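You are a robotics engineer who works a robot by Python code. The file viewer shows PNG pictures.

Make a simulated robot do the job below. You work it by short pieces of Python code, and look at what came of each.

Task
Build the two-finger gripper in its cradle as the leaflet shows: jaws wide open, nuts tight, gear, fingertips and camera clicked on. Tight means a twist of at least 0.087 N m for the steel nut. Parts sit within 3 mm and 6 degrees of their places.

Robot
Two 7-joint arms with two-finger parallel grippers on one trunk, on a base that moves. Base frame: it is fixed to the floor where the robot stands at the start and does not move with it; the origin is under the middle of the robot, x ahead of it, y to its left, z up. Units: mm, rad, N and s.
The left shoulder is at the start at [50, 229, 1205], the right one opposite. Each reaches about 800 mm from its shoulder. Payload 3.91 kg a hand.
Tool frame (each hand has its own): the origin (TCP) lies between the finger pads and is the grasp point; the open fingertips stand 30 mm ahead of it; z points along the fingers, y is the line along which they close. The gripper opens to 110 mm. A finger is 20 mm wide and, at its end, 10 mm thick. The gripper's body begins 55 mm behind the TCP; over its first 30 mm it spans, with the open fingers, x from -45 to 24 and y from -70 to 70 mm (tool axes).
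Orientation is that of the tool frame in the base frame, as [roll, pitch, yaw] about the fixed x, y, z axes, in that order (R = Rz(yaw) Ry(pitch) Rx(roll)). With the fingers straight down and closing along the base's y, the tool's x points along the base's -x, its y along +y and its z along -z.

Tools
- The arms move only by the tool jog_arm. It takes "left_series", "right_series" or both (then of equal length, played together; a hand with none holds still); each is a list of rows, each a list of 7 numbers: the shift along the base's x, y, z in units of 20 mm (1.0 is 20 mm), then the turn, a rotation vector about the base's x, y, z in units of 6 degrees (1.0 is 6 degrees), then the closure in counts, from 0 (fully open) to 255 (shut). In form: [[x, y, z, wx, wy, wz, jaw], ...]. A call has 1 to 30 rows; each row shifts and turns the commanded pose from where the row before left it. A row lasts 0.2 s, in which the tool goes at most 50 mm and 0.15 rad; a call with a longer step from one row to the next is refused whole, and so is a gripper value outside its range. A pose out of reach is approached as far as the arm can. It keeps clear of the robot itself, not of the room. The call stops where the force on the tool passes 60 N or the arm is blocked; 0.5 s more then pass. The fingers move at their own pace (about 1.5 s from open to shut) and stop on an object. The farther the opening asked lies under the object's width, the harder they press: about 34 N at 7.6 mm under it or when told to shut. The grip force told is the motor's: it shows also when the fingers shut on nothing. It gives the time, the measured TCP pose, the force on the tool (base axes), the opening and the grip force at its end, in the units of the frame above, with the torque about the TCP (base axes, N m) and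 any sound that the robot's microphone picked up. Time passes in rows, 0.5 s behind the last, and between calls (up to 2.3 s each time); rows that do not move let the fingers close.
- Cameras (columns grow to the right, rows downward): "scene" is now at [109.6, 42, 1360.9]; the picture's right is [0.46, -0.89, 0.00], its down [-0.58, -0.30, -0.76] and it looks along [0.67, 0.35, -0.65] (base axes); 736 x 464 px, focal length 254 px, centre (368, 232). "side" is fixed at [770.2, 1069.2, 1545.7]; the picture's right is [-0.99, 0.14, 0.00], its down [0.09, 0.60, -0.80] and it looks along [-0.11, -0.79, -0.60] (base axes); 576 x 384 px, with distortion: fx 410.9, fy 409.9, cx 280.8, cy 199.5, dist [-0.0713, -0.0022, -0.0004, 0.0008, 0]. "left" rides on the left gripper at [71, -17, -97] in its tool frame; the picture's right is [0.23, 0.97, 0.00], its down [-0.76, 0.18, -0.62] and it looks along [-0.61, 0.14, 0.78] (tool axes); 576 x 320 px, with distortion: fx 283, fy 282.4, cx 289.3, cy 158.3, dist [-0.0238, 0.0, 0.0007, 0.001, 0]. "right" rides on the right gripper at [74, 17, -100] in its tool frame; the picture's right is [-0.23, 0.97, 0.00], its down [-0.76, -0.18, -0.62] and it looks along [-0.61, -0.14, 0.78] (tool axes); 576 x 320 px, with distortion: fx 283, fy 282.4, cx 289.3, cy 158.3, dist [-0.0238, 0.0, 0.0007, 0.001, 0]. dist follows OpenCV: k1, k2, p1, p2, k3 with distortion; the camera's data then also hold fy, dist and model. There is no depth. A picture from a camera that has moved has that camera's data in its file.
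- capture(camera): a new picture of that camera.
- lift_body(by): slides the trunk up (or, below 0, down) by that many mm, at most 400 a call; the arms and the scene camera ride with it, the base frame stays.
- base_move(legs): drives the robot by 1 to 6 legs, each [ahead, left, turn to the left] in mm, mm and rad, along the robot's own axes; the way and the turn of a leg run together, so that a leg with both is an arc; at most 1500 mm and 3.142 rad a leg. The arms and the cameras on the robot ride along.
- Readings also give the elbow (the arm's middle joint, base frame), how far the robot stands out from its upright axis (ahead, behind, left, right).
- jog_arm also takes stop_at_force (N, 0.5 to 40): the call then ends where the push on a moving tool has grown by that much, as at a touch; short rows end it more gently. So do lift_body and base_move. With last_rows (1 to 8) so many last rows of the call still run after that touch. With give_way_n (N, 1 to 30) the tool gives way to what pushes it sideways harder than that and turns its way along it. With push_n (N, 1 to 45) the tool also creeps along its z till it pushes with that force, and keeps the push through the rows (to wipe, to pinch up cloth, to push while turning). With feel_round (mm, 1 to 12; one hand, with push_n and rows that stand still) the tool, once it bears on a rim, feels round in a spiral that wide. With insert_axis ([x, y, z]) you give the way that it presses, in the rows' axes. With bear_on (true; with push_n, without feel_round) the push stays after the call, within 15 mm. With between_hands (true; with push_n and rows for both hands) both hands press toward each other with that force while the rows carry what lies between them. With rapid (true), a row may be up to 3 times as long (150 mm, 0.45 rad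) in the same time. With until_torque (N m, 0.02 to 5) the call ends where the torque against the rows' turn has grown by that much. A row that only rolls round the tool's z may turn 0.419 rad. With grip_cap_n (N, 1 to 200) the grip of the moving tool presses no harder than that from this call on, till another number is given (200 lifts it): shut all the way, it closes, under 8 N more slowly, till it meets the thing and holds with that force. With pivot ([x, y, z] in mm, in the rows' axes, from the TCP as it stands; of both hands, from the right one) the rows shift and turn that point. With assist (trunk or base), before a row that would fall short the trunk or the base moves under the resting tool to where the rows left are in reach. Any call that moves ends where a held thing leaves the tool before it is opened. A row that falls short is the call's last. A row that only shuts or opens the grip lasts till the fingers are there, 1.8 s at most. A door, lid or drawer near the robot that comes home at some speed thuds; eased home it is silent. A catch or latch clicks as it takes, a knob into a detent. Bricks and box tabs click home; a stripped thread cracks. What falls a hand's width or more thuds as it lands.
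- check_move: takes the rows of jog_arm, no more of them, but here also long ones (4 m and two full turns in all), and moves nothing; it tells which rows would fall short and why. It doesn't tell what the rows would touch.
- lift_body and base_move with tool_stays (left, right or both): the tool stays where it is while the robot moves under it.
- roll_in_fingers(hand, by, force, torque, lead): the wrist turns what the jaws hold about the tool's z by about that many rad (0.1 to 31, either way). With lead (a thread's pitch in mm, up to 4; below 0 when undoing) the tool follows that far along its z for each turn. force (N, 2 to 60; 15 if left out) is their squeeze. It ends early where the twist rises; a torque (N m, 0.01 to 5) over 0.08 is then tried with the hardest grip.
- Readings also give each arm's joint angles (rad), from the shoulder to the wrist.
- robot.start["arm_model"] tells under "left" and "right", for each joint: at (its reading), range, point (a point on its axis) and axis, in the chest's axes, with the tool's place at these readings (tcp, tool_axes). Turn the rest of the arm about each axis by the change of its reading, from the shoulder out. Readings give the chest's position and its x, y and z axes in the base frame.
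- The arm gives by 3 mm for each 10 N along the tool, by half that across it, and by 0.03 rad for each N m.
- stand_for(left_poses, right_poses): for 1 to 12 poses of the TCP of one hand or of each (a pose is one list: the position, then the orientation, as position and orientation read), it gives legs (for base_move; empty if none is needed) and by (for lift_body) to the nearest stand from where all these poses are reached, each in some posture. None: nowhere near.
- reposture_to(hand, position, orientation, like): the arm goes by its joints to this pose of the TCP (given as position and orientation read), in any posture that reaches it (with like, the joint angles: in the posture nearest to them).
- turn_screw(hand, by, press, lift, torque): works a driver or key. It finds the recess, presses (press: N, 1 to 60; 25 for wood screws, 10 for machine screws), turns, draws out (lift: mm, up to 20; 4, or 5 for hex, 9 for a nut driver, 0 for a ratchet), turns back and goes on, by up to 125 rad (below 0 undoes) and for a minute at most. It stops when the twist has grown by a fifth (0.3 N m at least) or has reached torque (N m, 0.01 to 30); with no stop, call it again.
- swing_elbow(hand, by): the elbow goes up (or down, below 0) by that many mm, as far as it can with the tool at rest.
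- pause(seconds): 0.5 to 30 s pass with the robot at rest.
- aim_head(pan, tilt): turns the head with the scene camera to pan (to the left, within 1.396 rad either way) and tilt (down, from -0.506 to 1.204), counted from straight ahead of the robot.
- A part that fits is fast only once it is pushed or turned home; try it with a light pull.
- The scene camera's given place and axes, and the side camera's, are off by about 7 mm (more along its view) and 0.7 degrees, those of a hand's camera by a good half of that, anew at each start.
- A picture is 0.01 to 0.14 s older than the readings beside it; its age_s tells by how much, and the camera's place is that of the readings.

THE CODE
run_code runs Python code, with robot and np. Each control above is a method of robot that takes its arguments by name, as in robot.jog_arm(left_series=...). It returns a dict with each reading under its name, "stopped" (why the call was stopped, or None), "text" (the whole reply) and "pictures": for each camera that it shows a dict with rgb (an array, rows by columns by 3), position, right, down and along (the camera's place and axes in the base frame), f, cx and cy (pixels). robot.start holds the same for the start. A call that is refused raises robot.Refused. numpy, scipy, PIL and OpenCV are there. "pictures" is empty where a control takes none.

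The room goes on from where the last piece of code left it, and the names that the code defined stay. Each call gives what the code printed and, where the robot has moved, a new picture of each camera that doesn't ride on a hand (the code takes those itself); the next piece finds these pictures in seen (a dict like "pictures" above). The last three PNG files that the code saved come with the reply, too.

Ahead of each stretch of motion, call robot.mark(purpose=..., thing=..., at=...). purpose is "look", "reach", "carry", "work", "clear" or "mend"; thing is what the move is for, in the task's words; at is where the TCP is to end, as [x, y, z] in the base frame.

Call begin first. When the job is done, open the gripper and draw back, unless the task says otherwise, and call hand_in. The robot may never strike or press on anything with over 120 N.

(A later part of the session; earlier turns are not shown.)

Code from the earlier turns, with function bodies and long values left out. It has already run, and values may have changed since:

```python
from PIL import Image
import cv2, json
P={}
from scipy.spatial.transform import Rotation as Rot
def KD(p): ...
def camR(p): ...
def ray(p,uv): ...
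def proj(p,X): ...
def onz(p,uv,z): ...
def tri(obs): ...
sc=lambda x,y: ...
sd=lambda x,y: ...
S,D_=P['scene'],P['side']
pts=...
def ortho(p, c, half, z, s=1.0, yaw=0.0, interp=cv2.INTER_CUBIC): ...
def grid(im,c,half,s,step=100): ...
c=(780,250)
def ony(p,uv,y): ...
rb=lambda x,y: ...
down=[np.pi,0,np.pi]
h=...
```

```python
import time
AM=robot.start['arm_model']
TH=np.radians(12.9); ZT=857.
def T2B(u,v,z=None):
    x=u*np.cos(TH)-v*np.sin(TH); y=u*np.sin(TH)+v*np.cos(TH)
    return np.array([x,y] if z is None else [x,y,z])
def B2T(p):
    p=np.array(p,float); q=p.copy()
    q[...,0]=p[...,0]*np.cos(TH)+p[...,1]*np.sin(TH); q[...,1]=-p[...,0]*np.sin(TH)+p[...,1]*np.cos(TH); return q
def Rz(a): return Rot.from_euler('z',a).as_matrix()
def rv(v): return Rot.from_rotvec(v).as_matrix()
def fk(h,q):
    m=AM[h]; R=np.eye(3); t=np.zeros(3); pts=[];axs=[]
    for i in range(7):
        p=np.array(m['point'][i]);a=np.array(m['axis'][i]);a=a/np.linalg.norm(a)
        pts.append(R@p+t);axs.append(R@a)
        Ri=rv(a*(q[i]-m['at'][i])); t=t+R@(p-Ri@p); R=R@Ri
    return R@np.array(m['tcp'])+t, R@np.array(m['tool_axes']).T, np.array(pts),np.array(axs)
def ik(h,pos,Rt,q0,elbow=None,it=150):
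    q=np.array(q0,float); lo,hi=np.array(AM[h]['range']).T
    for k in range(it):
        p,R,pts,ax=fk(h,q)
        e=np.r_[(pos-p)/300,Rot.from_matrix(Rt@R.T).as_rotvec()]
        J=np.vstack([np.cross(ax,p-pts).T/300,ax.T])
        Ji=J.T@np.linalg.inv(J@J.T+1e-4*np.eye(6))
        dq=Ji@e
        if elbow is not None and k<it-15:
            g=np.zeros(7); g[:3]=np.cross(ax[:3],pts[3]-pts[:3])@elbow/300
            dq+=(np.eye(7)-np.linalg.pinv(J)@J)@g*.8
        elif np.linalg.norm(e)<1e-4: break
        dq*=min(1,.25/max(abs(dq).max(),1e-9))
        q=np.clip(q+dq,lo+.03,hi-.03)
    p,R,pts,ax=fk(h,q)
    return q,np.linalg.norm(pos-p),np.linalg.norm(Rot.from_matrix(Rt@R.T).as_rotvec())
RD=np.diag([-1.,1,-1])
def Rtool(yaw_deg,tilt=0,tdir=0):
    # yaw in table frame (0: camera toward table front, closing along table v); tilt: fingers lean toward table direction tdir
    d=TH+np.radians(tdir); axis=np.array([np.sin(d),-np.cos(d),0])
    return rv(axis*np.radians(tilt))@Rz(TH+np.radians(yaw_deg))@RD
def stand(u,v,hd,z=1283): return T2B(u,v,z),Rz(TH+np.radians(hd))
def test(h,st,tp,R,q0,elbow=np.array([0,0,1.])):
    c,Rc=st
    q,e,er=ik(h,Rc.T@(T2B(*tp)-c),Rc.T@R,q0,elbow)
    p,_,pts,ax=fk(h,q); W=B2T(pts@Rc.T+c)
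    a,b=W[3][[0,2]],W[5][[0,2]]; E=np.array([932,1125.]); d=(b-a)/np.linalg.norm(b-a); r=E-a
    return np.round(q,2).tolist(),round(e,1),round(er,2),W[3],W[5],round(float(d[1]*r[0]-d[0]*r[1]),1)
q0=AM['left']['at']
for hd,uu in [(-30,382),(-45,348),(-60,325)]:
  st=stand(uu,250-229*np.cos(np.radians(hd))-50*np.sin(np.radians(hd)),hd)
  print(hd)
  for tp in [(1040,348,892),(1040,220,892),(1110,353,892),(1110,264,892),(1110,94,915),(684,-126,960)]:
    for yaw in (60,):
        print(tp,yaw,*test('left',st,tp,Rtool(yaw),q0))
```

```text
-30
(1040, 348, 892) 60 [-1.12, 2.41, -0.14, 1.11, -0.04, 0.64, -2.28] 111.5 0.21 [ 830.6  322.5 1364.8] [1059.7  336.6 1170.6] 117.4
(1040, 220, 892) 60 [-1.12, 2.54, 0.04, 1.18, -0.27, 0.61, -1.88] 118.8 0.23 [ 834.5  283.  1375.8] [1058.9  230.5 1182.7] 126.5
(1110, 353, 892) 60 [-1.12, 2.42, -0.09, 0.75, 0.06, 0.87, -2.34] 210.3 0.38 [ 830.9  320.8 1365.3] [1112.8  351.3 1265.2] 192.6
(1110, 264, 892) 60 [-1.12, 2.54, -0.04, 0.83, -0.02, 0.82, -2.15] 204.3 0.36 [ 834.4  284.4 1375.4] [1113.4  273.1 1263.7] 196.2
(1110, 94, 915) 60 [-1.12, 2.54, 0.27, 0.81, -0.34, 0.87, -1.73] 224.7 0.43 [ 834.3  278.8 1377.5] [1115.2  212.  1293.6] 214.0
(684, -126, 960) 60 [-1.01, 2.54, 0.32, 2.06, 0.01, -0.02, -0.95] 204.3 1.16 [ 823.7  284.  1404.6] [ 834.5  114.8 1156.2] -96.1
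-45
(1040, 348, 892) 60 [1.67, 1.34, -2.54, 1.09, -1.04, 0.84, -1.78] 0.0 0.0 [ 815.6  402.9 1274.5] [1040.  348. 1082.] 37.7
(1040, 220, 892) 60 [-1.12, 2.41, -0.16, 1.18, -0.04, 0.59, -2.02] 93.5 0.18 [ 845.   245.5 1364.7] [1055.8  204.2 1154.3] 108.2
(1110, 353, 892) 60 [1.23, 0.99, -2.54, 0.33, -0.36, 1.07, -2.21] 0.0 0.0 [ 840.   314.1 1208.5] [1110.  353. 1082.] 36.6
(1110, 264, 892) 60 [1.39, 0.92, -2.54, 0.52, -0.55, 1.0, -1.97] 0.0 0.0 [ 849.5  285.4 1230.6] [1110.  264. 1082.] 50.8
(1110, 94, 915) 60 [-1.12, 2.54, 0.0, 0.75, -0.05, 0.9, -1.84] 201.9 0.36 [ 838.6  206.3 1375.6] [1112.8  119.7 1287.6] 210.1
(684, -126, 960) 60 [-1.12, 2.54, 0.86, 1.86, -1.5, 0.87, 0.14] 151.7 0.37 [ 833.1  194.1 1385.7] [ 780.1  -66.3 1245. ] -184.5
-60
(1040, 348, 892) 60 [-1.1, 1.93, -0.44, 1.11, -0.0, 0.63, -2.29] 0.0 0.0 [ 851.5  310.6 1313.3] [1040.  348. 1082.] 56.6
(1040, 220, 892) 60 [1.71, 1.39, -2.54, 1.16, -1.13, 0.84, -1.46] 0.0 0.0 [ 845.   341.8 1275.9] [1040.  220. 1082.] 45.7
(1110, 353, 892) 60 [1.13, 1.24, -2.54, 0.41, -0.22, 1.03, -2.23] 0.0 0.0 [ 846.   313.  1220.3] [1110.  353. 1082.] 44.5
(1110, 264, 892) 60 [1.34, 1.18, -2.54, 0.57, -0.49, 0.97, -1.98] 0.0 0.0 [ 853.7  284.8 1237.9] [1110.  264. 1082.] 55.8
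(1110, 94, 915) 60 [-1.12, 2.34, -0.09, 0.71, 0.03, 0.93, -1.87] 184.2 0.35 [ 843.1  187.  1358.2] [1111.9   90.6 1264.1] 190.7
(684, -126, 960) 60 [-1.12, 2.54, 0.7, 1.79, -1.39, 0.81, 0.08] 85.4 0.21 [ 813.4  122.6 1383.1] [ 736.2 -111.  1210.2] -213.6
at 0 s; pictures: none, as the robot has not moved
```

```python
def crop(p,box,s,pts=None,name='a.png',lines=None,interp=Image.LANCZOS,gain=1.0):
    a=p['rgb'] if gain==1 else (255*(p['rgb']/255.)**(1/gain)).astype('u1')
    im=np.array(Image.fromarray(a).crop(box).resize((int((box[2]-box[0])*s),int((box[3]-box[1])*s)),interp))
    f=lambda uv:(int(round(((uv[0]+.5-box[0])*s-.5)*16)),int(round(((uv[1]+.5-box[1])*s-.5)*16)))
    if pts is not None:
        for uv in proj(p,pts): cv2.circle(im,f(uv),40,(255,0,255),1,cv2.LINE_AA,4)
    if lines is not None:
        for L in lines:
            uv=proj(p,L)
            for i in range(len(uv)-1): cv2.line(im,f(uv[i]),f(uv[i+1]),(0,255,0),1,cv2.LINE_AA,4)
    if name: Image.fromarray(im).save(name)
    return im
ch=np.array([0.5,-.5,1204.7])
LL=[np.vstack([fk(h,AM[h]['at'])[2],fk(h,AM[h]['at'])[0]])+ch for h in('left','right')]
crop(P['side'],(310,0,576,140),5,lines=LL,gain=1.6)
crop(P['scene'],(0,0,736,300),2,name='b.png',gain=1.6)
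for L in LL: print((L-P['side']['position'])@P['side']['along'])
```

```text
[1001.2  950.5  860.8  646.3  680.9  790.3  823.6  905.2]
[1260.7 1311.5 1312.6 1297.5 1214.2 1035.4 1068.6 1150.3]
at 0 s; pictures: a.png, b.png
```

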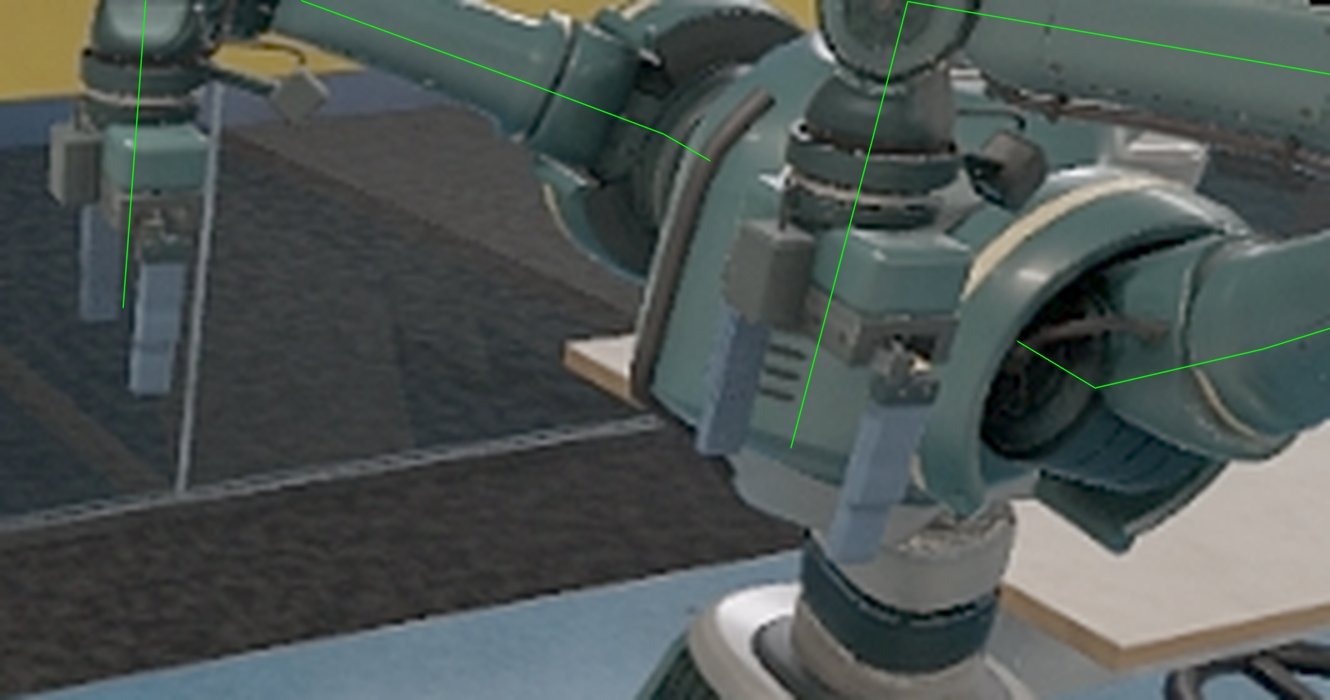

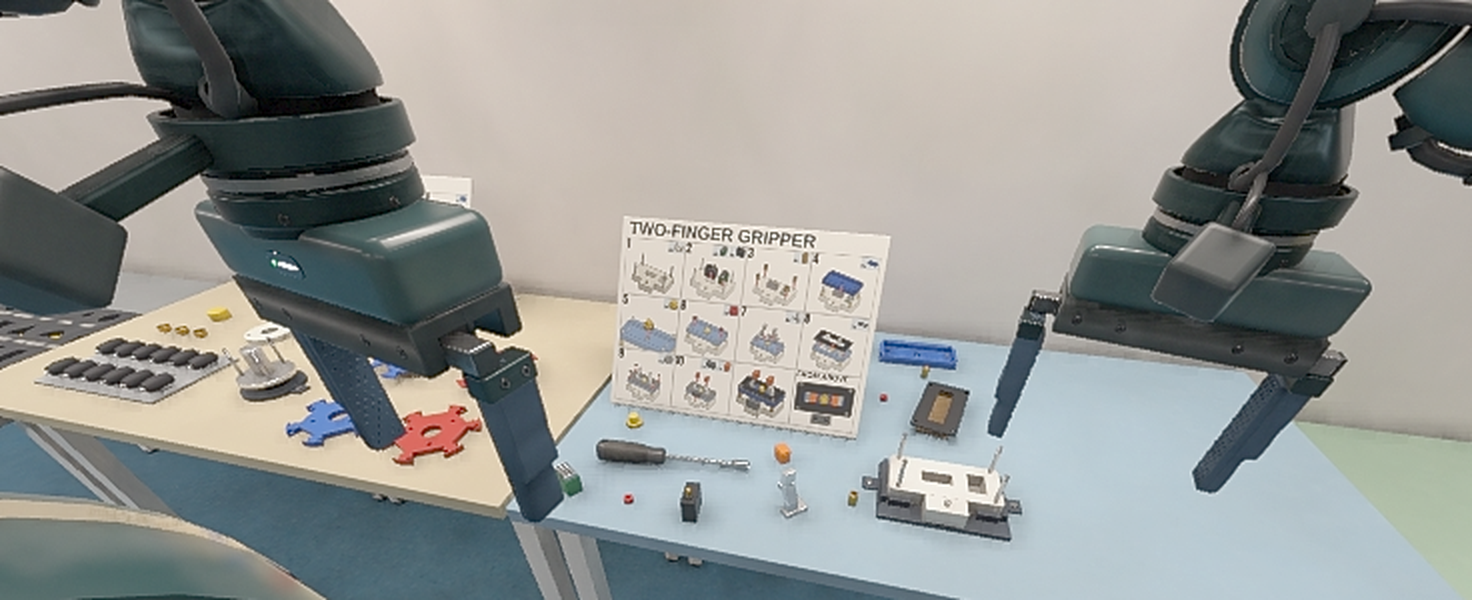

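```python
from scipy.optimize import least_squares
def swivel_ik(h,pos,Rt,psi,fam):
    # chest frame; psi=0 elbow straight up, positive = elbow swung to the left of the shoulder-wrist line
    S=np.array(AM[h]['point'][1]); W=pos-190*Rt[:,2]; d=np.linalg.norm(W-S); a,b=310.7,300.7
    if d>a+b-1: return None
    n=(W-S)/d; x=(d*d+a*a-b*b)/(2*d); r=np.sqrt(a*a-x*x)
    up=np.array([0,0,1.])-n*n[2]; up/=np.linalg.norm(up); lf=np.cross(up,n)
    E=S+x*n+r*(np.cos(psi)*up+np.sin(psi)*lf)
    e=(E-S)/a; sg=1 if h=='left' else -1
    q2=np.arccos(np.clip(0,-1,1)); s=np.hypot(e[0],e[2])
    if fam==0: q2=np.arctan2(sg*e[1],-s); q1=np.arctan2(-e[0],e[2])
    else: q2=np.arctan2(sg*e[1],s); q1=np.arctan2(e[0],-e[2])
    q2%=2*np.pi
    if q2>4: q2-=2*np.pi
    q4=np.pi-np.arccos((a*a+b*b-d*d)/(2*a*b))
    q=np.array([q1,q2,0,q4,0,0,0.])
    def ang(ax,v0,v1):
        v0=v0-ax*(ax@v0);v1=v1-ax*(ax@v1); return np.arctan2(ax@np.cross(v0,v1),v0@v1)
    _,_,pts,ax=fk(h,q); q[2]=ang(ax[2],pts[5]-E,W-E)
    _,R,pts,ax=fk(h,q); f=(W-E)/b; q[5]=np.arccos(np.clip(f@Rt[:,2],-1,1))
    _,R,pts,ax=fk(h,q); q[4]=ang(ax[4],R[:,2],Rt[:,2])
    _,R,pts,ax=fk(h,q); q[6]=ang(ax[6],R[:,0],Rt[:,0])
    lo,hi=np.array(AM[h]['range']).T
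    return q,min((q-lo).min(),(hi-q).min()),E,W
def edge_clear(E,W):
    a,b=E[[0,2]],W[[0,2]]; d=(b-a)/np.linalg.norm(b-a); r=np.array([932,1125.])-a
    return float(d[1]*r[0]-d[0]*r[1])
def best(st,tp,R,h='left'):
    c,Rc=st; out=[]
    for fam in(0,1):
        bb=None
        for psi in np.radians(np.arange(-40,61,4)):
            s=swivel_ik(h,Rc.T@(T2B(*tp)-c),Rc.T@R,psi,fam)
            if s is None or s[1]<.08: continue
            cl=edge_clear(B2T(Rc@s[2]+c),B2T(Rc@s[3]+c))
            if bb is None or cl>bb[0]: bb=(round(cl),round(np.degrees(psi)),np.round(s[0],2).tolist())
        out.append(bb)
    return out
s=swivel_ik('left',np.array(AM['left']['tcp']),np.array(AM['left']['tool_axes']).T,np.radians(70),0); print(np.round(s[0],2).tolist(),s[1:])
def stand_sh(us,vs,hd,z=1283):
    a=np.radians(hd); return stand(us-50*np.cos(a)+229*np.sin(a),vs-50*np.sin(a)-229*np.cos(a),hd,z)
for hd in(-45,-60,-75,-90):
  st=stand_sh(545,260,hd); print('hd',hd,B2T(st[0]))
  for tp in [(1040,348,892),(1040,220,892),(1110,353,892),(1110,264,892)]:
    print(tp,*best(st,tp,Rtool(90)))
```

```text
[0.12, 2.14, 0.51, 2.27, -0.73, 1.62, -2.3] (np.float64(0.2444334903738805), array([ 29.5, 490.5, 166.5]), array([230.1, 267. , 181.6]))
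hd -45 [ 347.7  133.4 1283. ]
(1040, 348, 892) None (38, 44, [1.48, 1.28, -2.36, 0.97, -1.0, 0.87, -1.3])
(1040, 220, 892) None (47, 44, [1.54, 1.04, -2.42, 1.01, -1.02, 0.86, -1.02])
(1110, 353, 892) None (40, 20, [1.18, 0.95, -2.48, 0.24, -0.37, 1.12, -1.69])
(1110, 264, 892) None (51, 28, [1.31, 0.87, -2.47, 0.39, -0.53, 1.06, -1.47])
hd -60 [ 321.7  188.8 1283. ]
(1040, 348, 892) None (41, 40, [1.47, 1.52, -2.4, 0.97, -0.92, 0.85, -1.33])
(1040, 220, 892) None (47, 44, [1.52, 1.3, -2.39, 1.01, -1.02, 0.86, -1.02])
(1110, 353, 892) None (41, 8, [0.99, 1.17, -2.46, 0.24, -0.15, 1.11, -1.71])
(1110, 264, 892) None (52, 24, [1.2, 1.11, -2.41, 0.39, -0.46, 1.05, -1.49])
hd -75 [ 310.9  249.  1283. ]
(1040, 348, 892) (56, -4, [-0.9, 1.72, -0.73, 0.97, 0.1, 0.7, -1.8]) (56, -4, [2.24, 1.42, 2.41, 0.97, 0.1, 0.7, -1.8])
(1040, 220, 892) None (47, 44, [0.45, 1.55, -1.32, 1.01, -1.02, 0.86, -1.02])
(1110, 353, 892) None (42, -12, [0.51, 1.32, -2.29, 0.24, 0.22, 1.11, -1.76])
(1110, 264, 892) None (54, 12, [0.94, 1.31, -2.33, 0.39, -0.23, 1.03, -1.53])
hd -90 [ 316.  310. 1283.]
(1040, 348, 892) (56, -16, [0.56, 1.66, -2.4, 0.97, 0.4, 0.72, -1.94]) (54, -28, [2.4, 1.51, 1.86, 0.97, 0.67, 0.78, -2.07])
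(1040, 220, 892) (58, 0, [-0.63, 1.71, -0.93, 1.01, 0.0, 0.67, -1.49]) (58, 0, [2.51, 1.44, 2.21, 1.01, -0.0, 0.67, -1.49])
(1110, 353, 892) (42, -12, [2.59, 1.83, 1.93, 0.24, 0.22, 1.11, -1.76]) (42, -12, [-0.55, 1.31, -1.21, 0.24, 0.22, 1.11, -1.76])
(1110, 264, 892) (54, 12, [2.84, 1.73, 2.07, 0.39, -0.23, 1.03, -1.53]) (55, -4, [0.04, 1.42, -1.68, 0.39, 0.08, 1.03, -1.59])
at 0 s; pictures: none, as the robot has not moved
```

```python
LOG=[]; ST={'r':robot.start}; JAW={'left':0,'right':0}; PICS=[]
def upd(r):
    ST['r']=r; LOG.append({k:v for k,v in r.items() if k not in('pictures',)}); return r
def pose(h='left',r=None):
    r=r or ST['r']; return np.array(r[h+'_position'],float),Rot.from_euler('xyz',r[h+'_orientation']).as_matrix()
def show(r=None,h='left'):
    r=r or ST['r']; p,R=pose(h,r)
    print(f"t={r['time']} stop={r['stopped']} T={B2T(p)} F={r[h+'_contact_force']} M={r[h+'_torque']} w={r[h+'_gripper_width']} g={r[h+'_gripper_force']} q={r[h+'_joint angles']} elbT={B2T(r[h+'_elbow'])} chest={r['chest position']}")
    known=('time','left_','right_','trunk','robot x','stands out','chest','head pan','at ')
    for l in r['text'].split('\n'):
        if l and not l.startswith(known): print('  >>',l)
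def leg_to(u,v,hd):
    x,y,a=ST['r']['robot x, y, heading']; d=Rz(-a)[:2,:2]@(T2B(u,v)-np.array([x,y])); t=TH+np.radians(hd)-a
    if abs(t)>1e-4:
        V=np.array([[np.sin(t)/t,-(1-np.cos(t))/t],[(1-np.cos(t))/t,np.sin(t)/t]]); d=np.linalg.solve(V,d)
    return [float(d[0]),float(d[1]),float(t)]
def tcp_after(u,v,hd,h='left'):
    x,y,a=ST['r']['robot x, y, heading']; p,_=pose(h)
    return [round(float(k),1) for k in Rz(TH+np.radians(hd)-a)@(p-np.array([x,y,0]))+T2B(u,v,0)]
def drive(u,v,hd,purpose,thing):
    robot.mark(purpose=purpose,thing=thing,at=tcp_after(u,v,hd))
    r=upd(robot.base_move(legs=[leg_to(u,v,hd)])); x,y,a=r['robot x, y, heading']
    print('base T',B2T([x,y,0])[:2],round(np.degrees(a-TH),2),r['stopped']); show(); return r
def cap(c='left',tag=''):
    r=robot.capture(camera=c); p=r['pictures'][c]; p['cam']=c; p['tag']=tag
    if 'left_position' in r: upd(r)
    p['tool']=pose(c) if c in('left','right') else None; p['read']=LOG[-1] if LOG else None
    PICS.append(p); Image.fromarray(p['rgb']).save(f'p{len(PICS)-1:03d}.jpg',quality=95); return p
print(onz(D_,(533,130),750))
r=drive(117,42,-60,'reach','servo')
print(r['text'])
```

```text
[-518.6 -302.7  750. ]
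base T [114.6  44.1] -59.42 None
t=2.6 stop=None T=[ 460.6  -18.7 1196.6] F=[0.3, -0.1, 0.5] M=[0.02, -0.02, -0.03] w=110.2 g=0.1 q=[0.248, 2.133, 0.394, 2.4, -0.724, 1.557, -2.274] elbT=[ 547.7  268.6 1374.5] chest=[101.0, 66.0, 1205.6]
time: 2.6
left_position: [453.1, 84.6, 1196.6]
left_orientation: [-3.141, 0.001, 2.332]
left_contact_force: [0.3, -0.1, 0.5]
left_torque: [0.02, -0.02, -0.03]
left_gripper_width: 110.2
left_gripper_force: 0.1
left_joint angles: [0.248, 2.133, 0.394, 2.4, -0.724, 1.557, -2.274]
left_elbow: [473.9, 384.1, 1374.5]
right_position: [380.8, -298.8, 1162.1]
right_orientation: [3.141, -0.001, 2.332]
right_contact_force: [0.2, -0.1, -0.5]
right_torque: [-0.03, 0.01, 0.0]
right_gripper_width: 110.0
right_gripper_force: 0.1
right_joint angles: [1.859, 0.356, -1.491, 1.529, -1.304, 1.758, -1.932]
right_elbow: [102.3, -395.6, 1293.0]
trunk travel left (down, up): [-425.0, 78.0]
robot x, y, heading: [101.9, 68.6, -0.812]
stands out: [502.0, 295.0, 559.0, 380.0]
chest position: [101.0, 66.0, 1205.6]
chest axes: [[0.69, -0.7238, 0.0], [0.7238, 0.69, 0.0004], [-0.0003, -0.0002, 1.0]]
head pan, tilt: [0.482, 0.714]
at 3 s; pictures: scene, side
```

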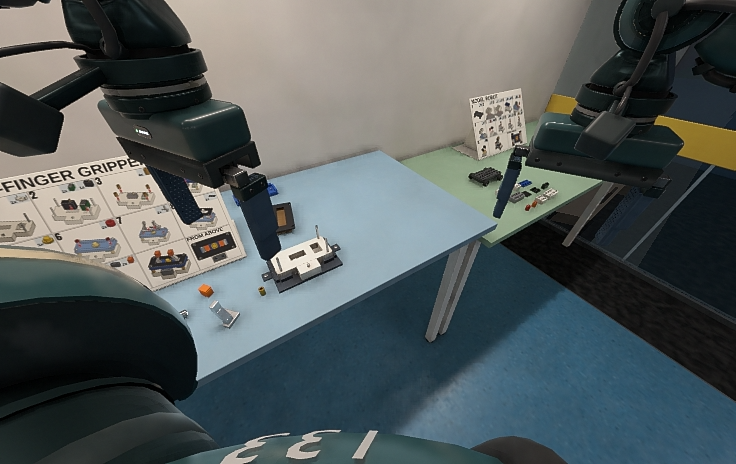

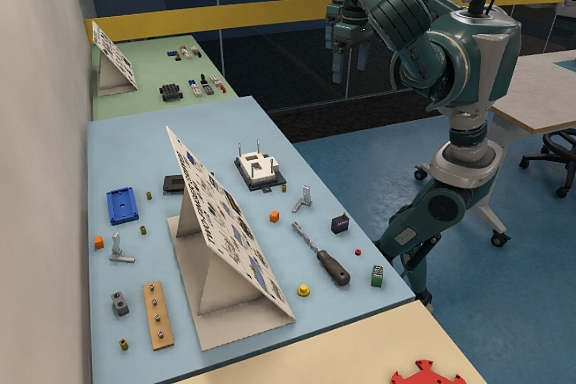

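```python
from scipy.spatial.transform import Slerp
CAM={'left':dict(t=np.array([71.,-17,-97]),R=None)}
_p,_R=pose('left',robot.start); CAM['left']['t']=_R.T@(P['left']['position']-_p); _M=_R.T@camR(P['left']); _u,_s,_v=np.linalg.svd(_M); CAM['left']['R']=_u@_v
def jw(w): return float(np.clip(255*(1-w/110.),0,255))
def plan(wps,h='left',vmax=40.,wmax=.125,blend=40.,start=None,minrows=2,jaw_by=1.0):
    # wps: list of (pos(base), R, jaw or None); smooth rows through them
    p0,R0=start or pose(h)
    Ps=[p0]+[np.array(w[0],float) for w in wps]; Rs=[R0]+[w[1] for w in wps]
    Js=[JAW[h]]
    for w in wps: Js.append(Js[-1] if len(w)<3 or w[2] is None else w[2])
    L=[max(np.linalg.norm(Ps[i+1]-Ps[i])/vmax,np.linalg.norm(Rot.from_matrix(Rs[i+1]@Rs[i].T).as_rotvec())/wmax,1e-3) for i in range(len(wps))]
    s=np.r_[0,np.cumsum(L)]; sl=Slerp(s,Rot.from_matrix(np.array(Rs)))
    n=max(minrows,int(np.ceil(s[-1]+(2 if s[-1]>2 else 1))))
    w=np.minimum(1,np.minimum((np.arange(n)+.7)/2,(n-np.arange(n)-.3)/2.5)); 
    while (w/w.sum()*s[-1]).max()>1.05:
        n+=1; w=np.minimum(1,np.minimum((np.arange(n)+.7)/2,(n-np.arange(n)-.3)/2.5))
    t=np.clip(np.cumsum(w)/w.sum()*s[-1],0,s[-1]); t[-1]=s[-1]
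    Pa=np.array(Ps); f=lambda x:np.array([np.interp(x,s,Pa[:,k]) for k in range(3)]).T
    rows=[];pp,Rp=p0,R0
    for x in t:
        b=min(blend/vmax,x,s[-1]-x)
        p=f(np.linspace(x-b,x+b,21)).mean(0); R=sl([x]).as_matrix()[0]
        rows.append([*map(float,(p-pp)/20),*map(float,Rot.from_matrix(R@Rp.T).as_rotvec()/np.radians(6)),float(round(np.interp(min(x/jaw_by,s[-1]),s,Js),1))]); pp,Rp=p,R
    return rows
def chk(rows,h='left'):
    return robot.check_move(**{h+'_series':rows[:30]})['text']
def run(rows,h='left',quiet=False,**kw):
    k=int(np.ceil(len(rows)/30)); m=int(np.ceil(len(rows)/k))
    for i in range(0,len(rows),m):
        r=upd(robot.jog_arm(**{h+'_series':rows[i:i+m]},**kw)); JAW[h]=rows[i:i+m][-1][6]
        if r['stopped']: break
    if not quiet: show(r,h)
    return r
def go(wps,purpose=None,thing=None,h='left',kw={},**pk):
    if purpose: robot.mark(purpose=purpose,thing=thing,at=[round(float(x),1) for x in wps[-1][0]])
    r=run(plan(wps,h,**pk),h,**kw); p,R=pose(h)
    print('   err',np.round(B2T(p-wps[-1][0]),2).tolist(),np.round(np.degrees(Rot.from_matrix(R@wps[-1][1].T).as_rotvec()),2).tolist()); return r
LB=T2B(782,208,860); Ls=Rz(TH)@np.array([150,0,265.])/np.hypot(150,265); Lv=Rz(TH)@np.array([0,1.,0]); Ln=np.cross(Ls,Lv); 
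if Ln[2]<0: Ln=-Ln
def leafpose(s,dist=205,dv=0):
    Rc=np.array([Lv,Ls,-Ln]).T; c=LB+Ls*s+Ln*dist+Lv*dv
    R=Rc@CAM['left']['R'].T; return c-R@CAM['left']['t'],R
print(np.linalg.det(np.array([Lv,Ls,-Ln])))
for s in(290,205,120):
    p,R=leafpose(s); print(B2T(p),[(p+R@np.array([0,y,30])-LB)@Ln for y in(-35,35)])
p,R=leafpose(290)
print(chk(plan([(p,R,jw(60))])))
```

```text
0.9999999999999996
[ 849.8  207.1 1151.1] [np.float64(65.86604036485164), np.float64(55.950012018396215)]
[ 807.9  207.1 1077.1] [np.float64(65.86604036485154), np.float64(55.95001201839613)]
[ 766.   207.1 1003.2] [np.float64(65.86604036485137), np.float64(55.95001201839602)]
every row is in reach
at 3 s; pictures: scene, side
```

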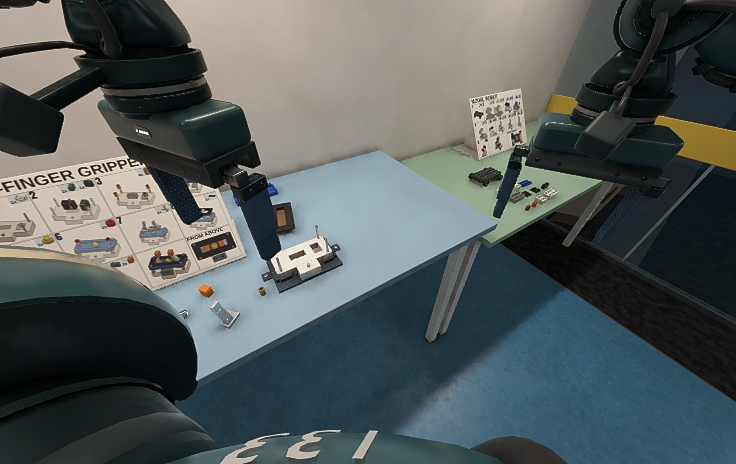

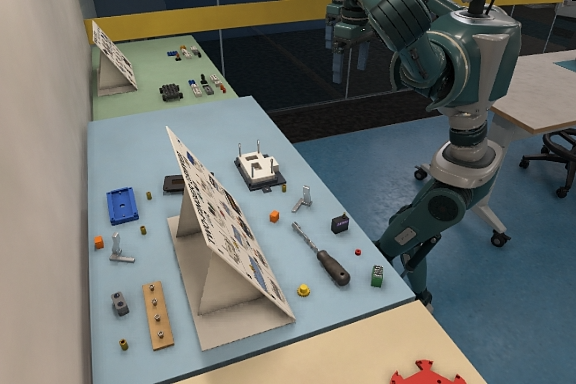

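```python
pp=cap('left','standA')
p,R=leafpose(290)
go([(p,R,jw(70))],'look','leaflet')
L1=cap('left','leaf1')
def big(p,name='a.png',s=2.5,box=(0,0,576,230),flip=True,**k):
    im=crop(p,box,s,name=None,**k)
    Image.fromarray(im[::-1,::-1] if flip else im).save(name)
big(L1); big(pp,'b.png')
```

```text
t=5.7 stop=None T=[ 849.7  206.5 1151.5] F=[-0.3, 0.2, 0.1] M=[0.0, 0.0, -0.02] w=70.0 g=0.1 q=[0.988, 2.089, -0.958, 1.529, -1.503, 1.351, -2.789] elbT=[ 520.7  353.1 1290.9] chest=[102.6, 66.0, 1205.0]
  >> left joints allow a turn about the tool's z of: [0.175, -5.76]
   err [-0.04, -0.59, 0.39] [0.01, 0.26, -0.27]
at 6 s; pictures: scene, side, a.png, b.png
```

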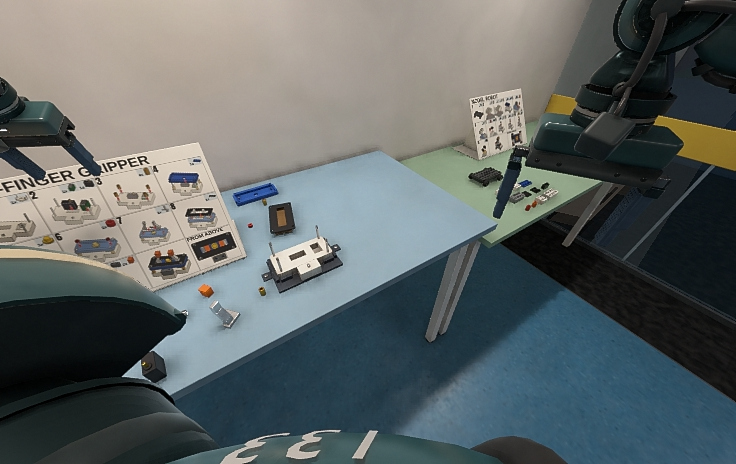

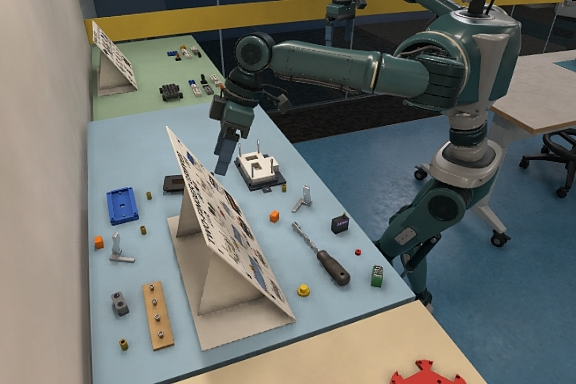

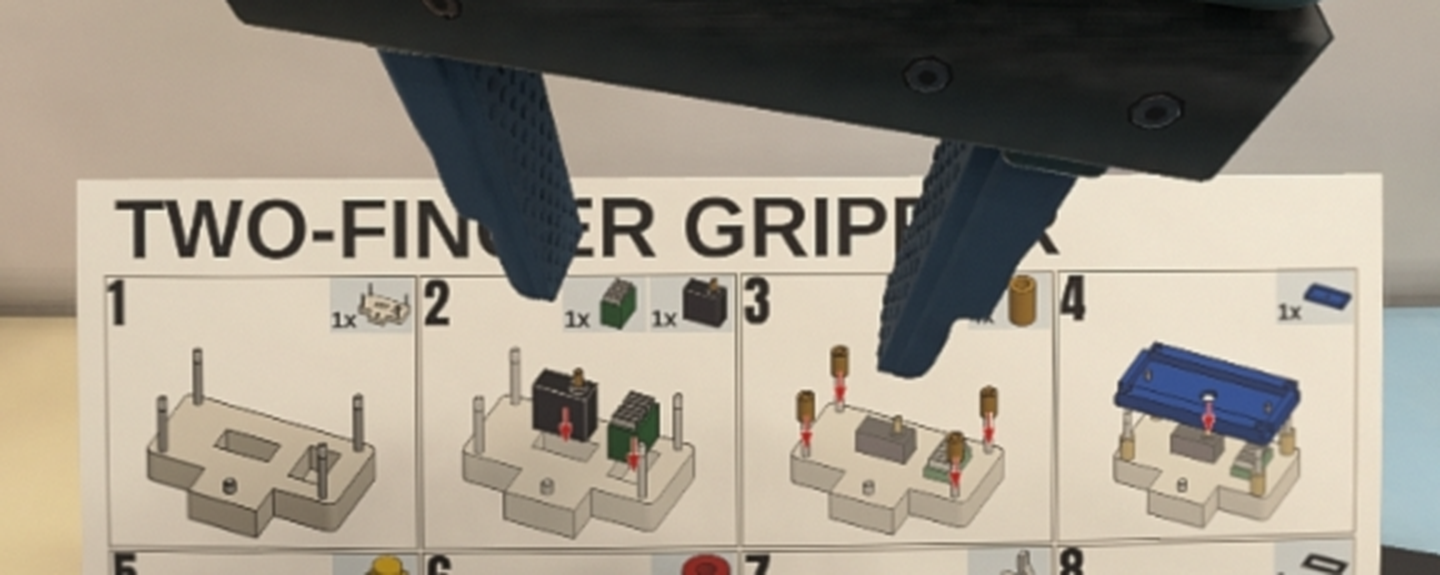

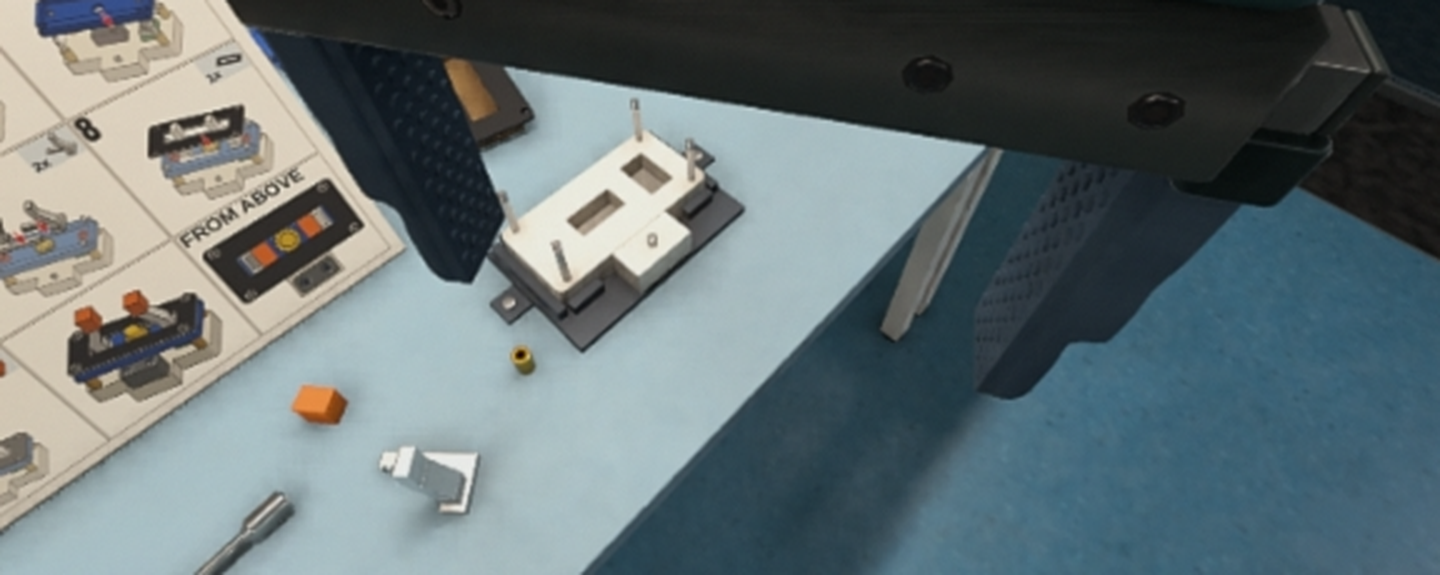

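```python
p,R=leafpose(200,200)
go([(p,R,jw(70))],'look','leaflet')
L2=cap('left','leaf2')
p,R=leafpose(112,200)
go([(p,R,jw(70))],'look','leaflet')
L3=cap('left','leaf3')
big(L2,'a.png',5,(270,0,576,150)); big(L2,'b.png',5,(0,0,306,150)); big(L3,'c.png',2.7)
```

```text
t=7.1 stop=None T=[ 810.7  207.1 1071.1] F=[0.0, -0.1, 0.3] M=[0.01, -0.02, -0.03] w=70.0 g=0.1 q=[1.07, 2.194, -1.264, 1.791, -1.576, 1.101, -2.627] elbT=[ 489.5  372.7 1290.2] chest=[101.8, 67.7, 1206.6]
  >> left joints allow a turn about the tool's z of: [0.349, -5.585]
   err [0.9, 0.04, 0.78] [0.05, -0.6, 0.32]
t=8.5 stop=None T=[766.6 206.1 993.2] F=[-0.5, -0.1, 0.4] M=[-0.02, -0.01, 0.02] w=70.0 g=0.0 q=[1.061, 2.229, -1.499, 1.967, -1.74, 0.89, -2.438] elbT=[ 479.1  377.2 1288.4] chest=[102.3, 66.5, 1204.1]
  >> left joints allow a turn about the tool's z of: [0.524, -5.585]
   err [0.09, -1.03, -0.54] [0.22, 0.2, 0.33]
at 8 s; pictures: scene, side, a.png, b.png, c.png
```

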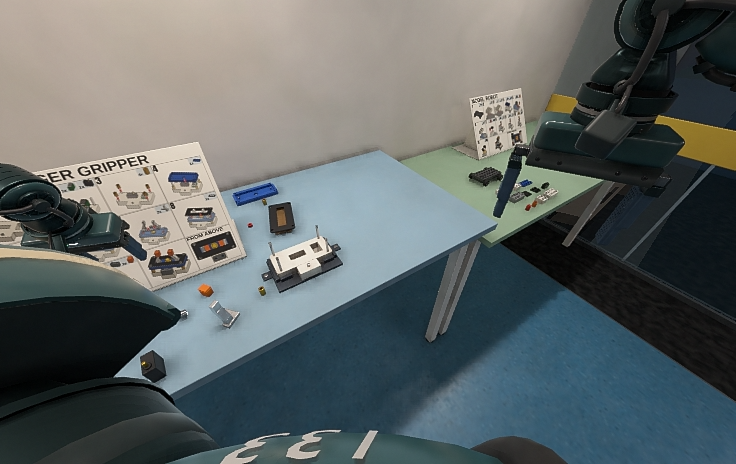

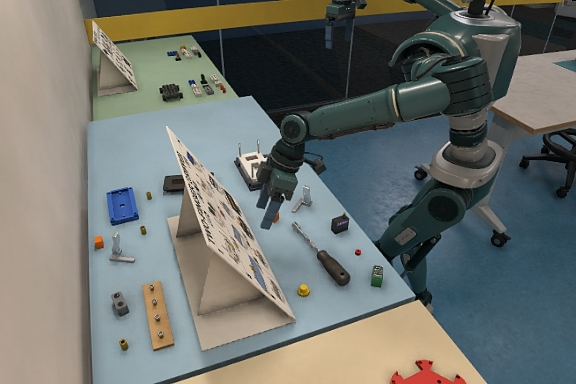

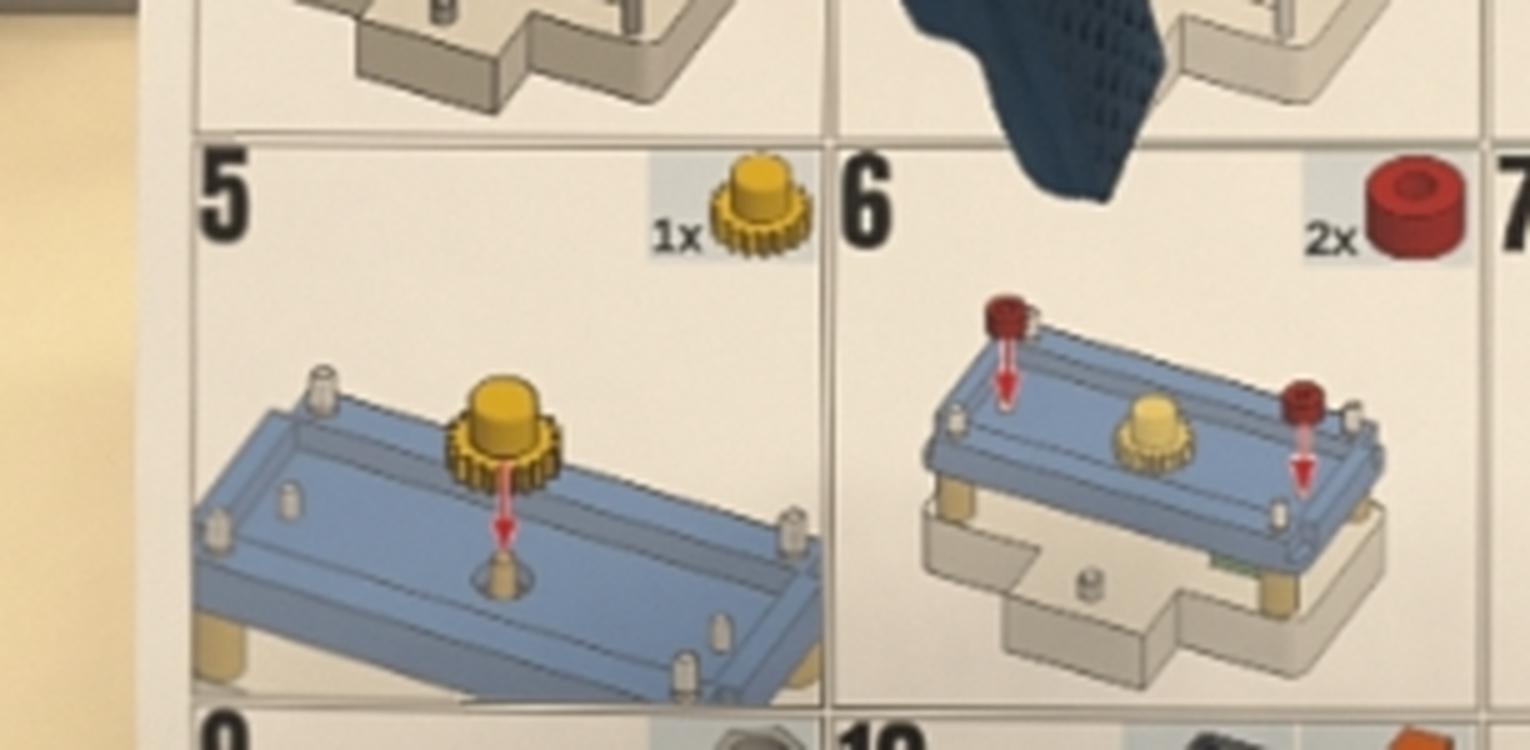

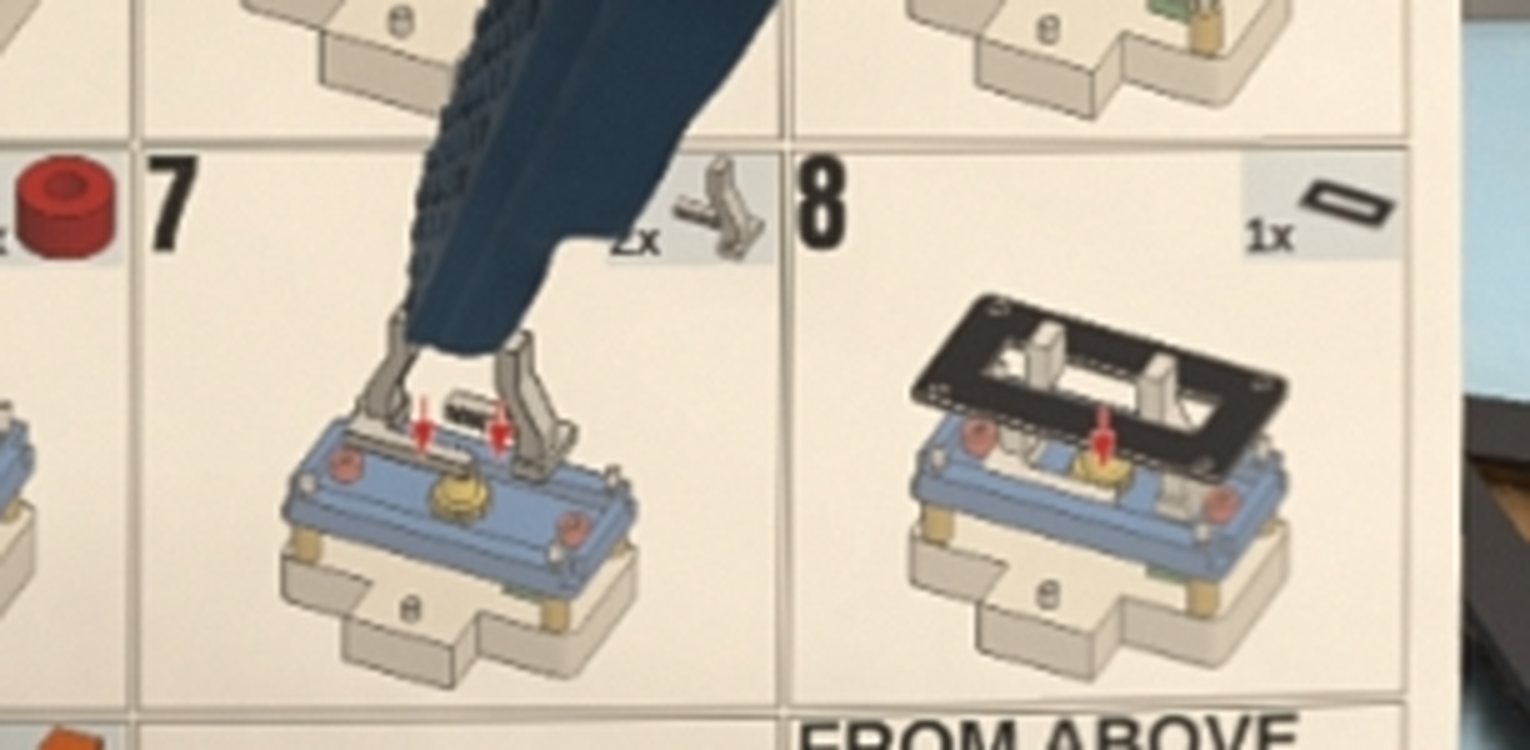

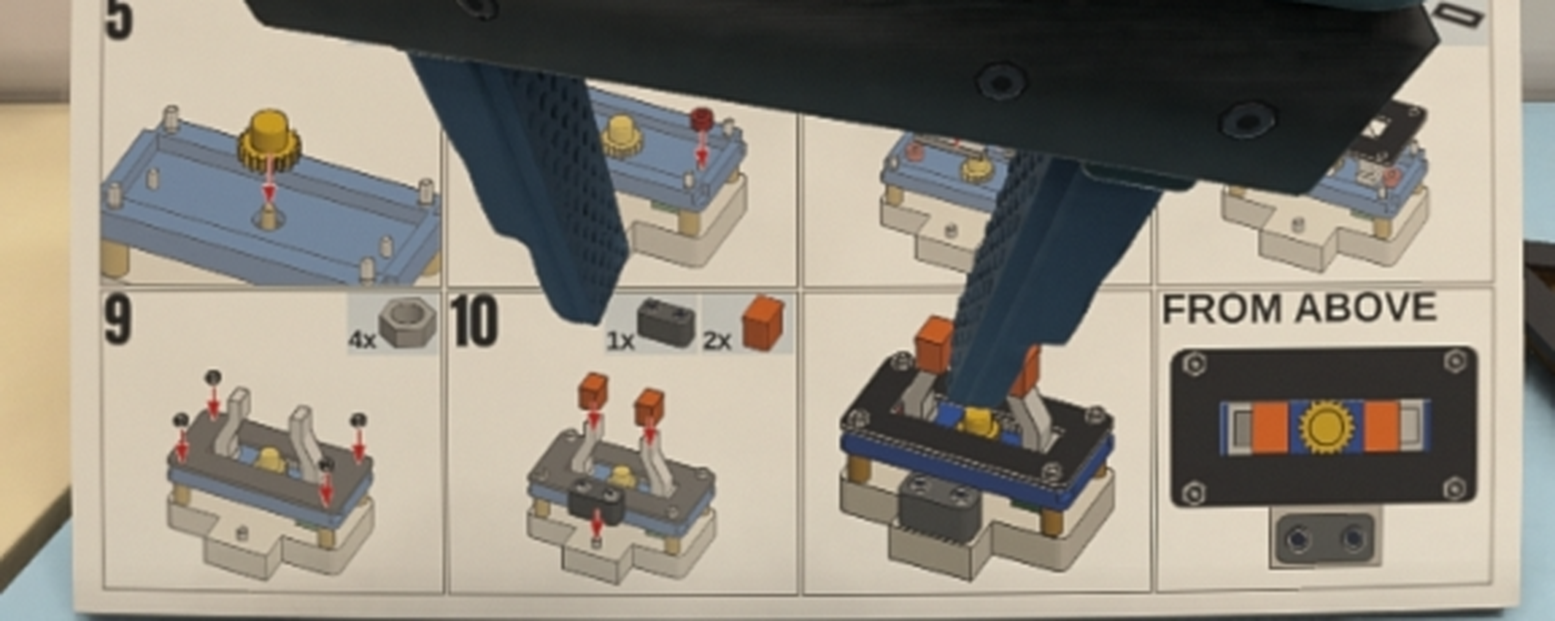

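```python
big(L3,'a.png',5,(270,0,576,150)); big(L3,'b.png',5,(0,0,306,150)); big(L1,'c.png',5,(240,0,546,130))
```

```text
at 8 s; pictures: a.png, b.png, c.png
```

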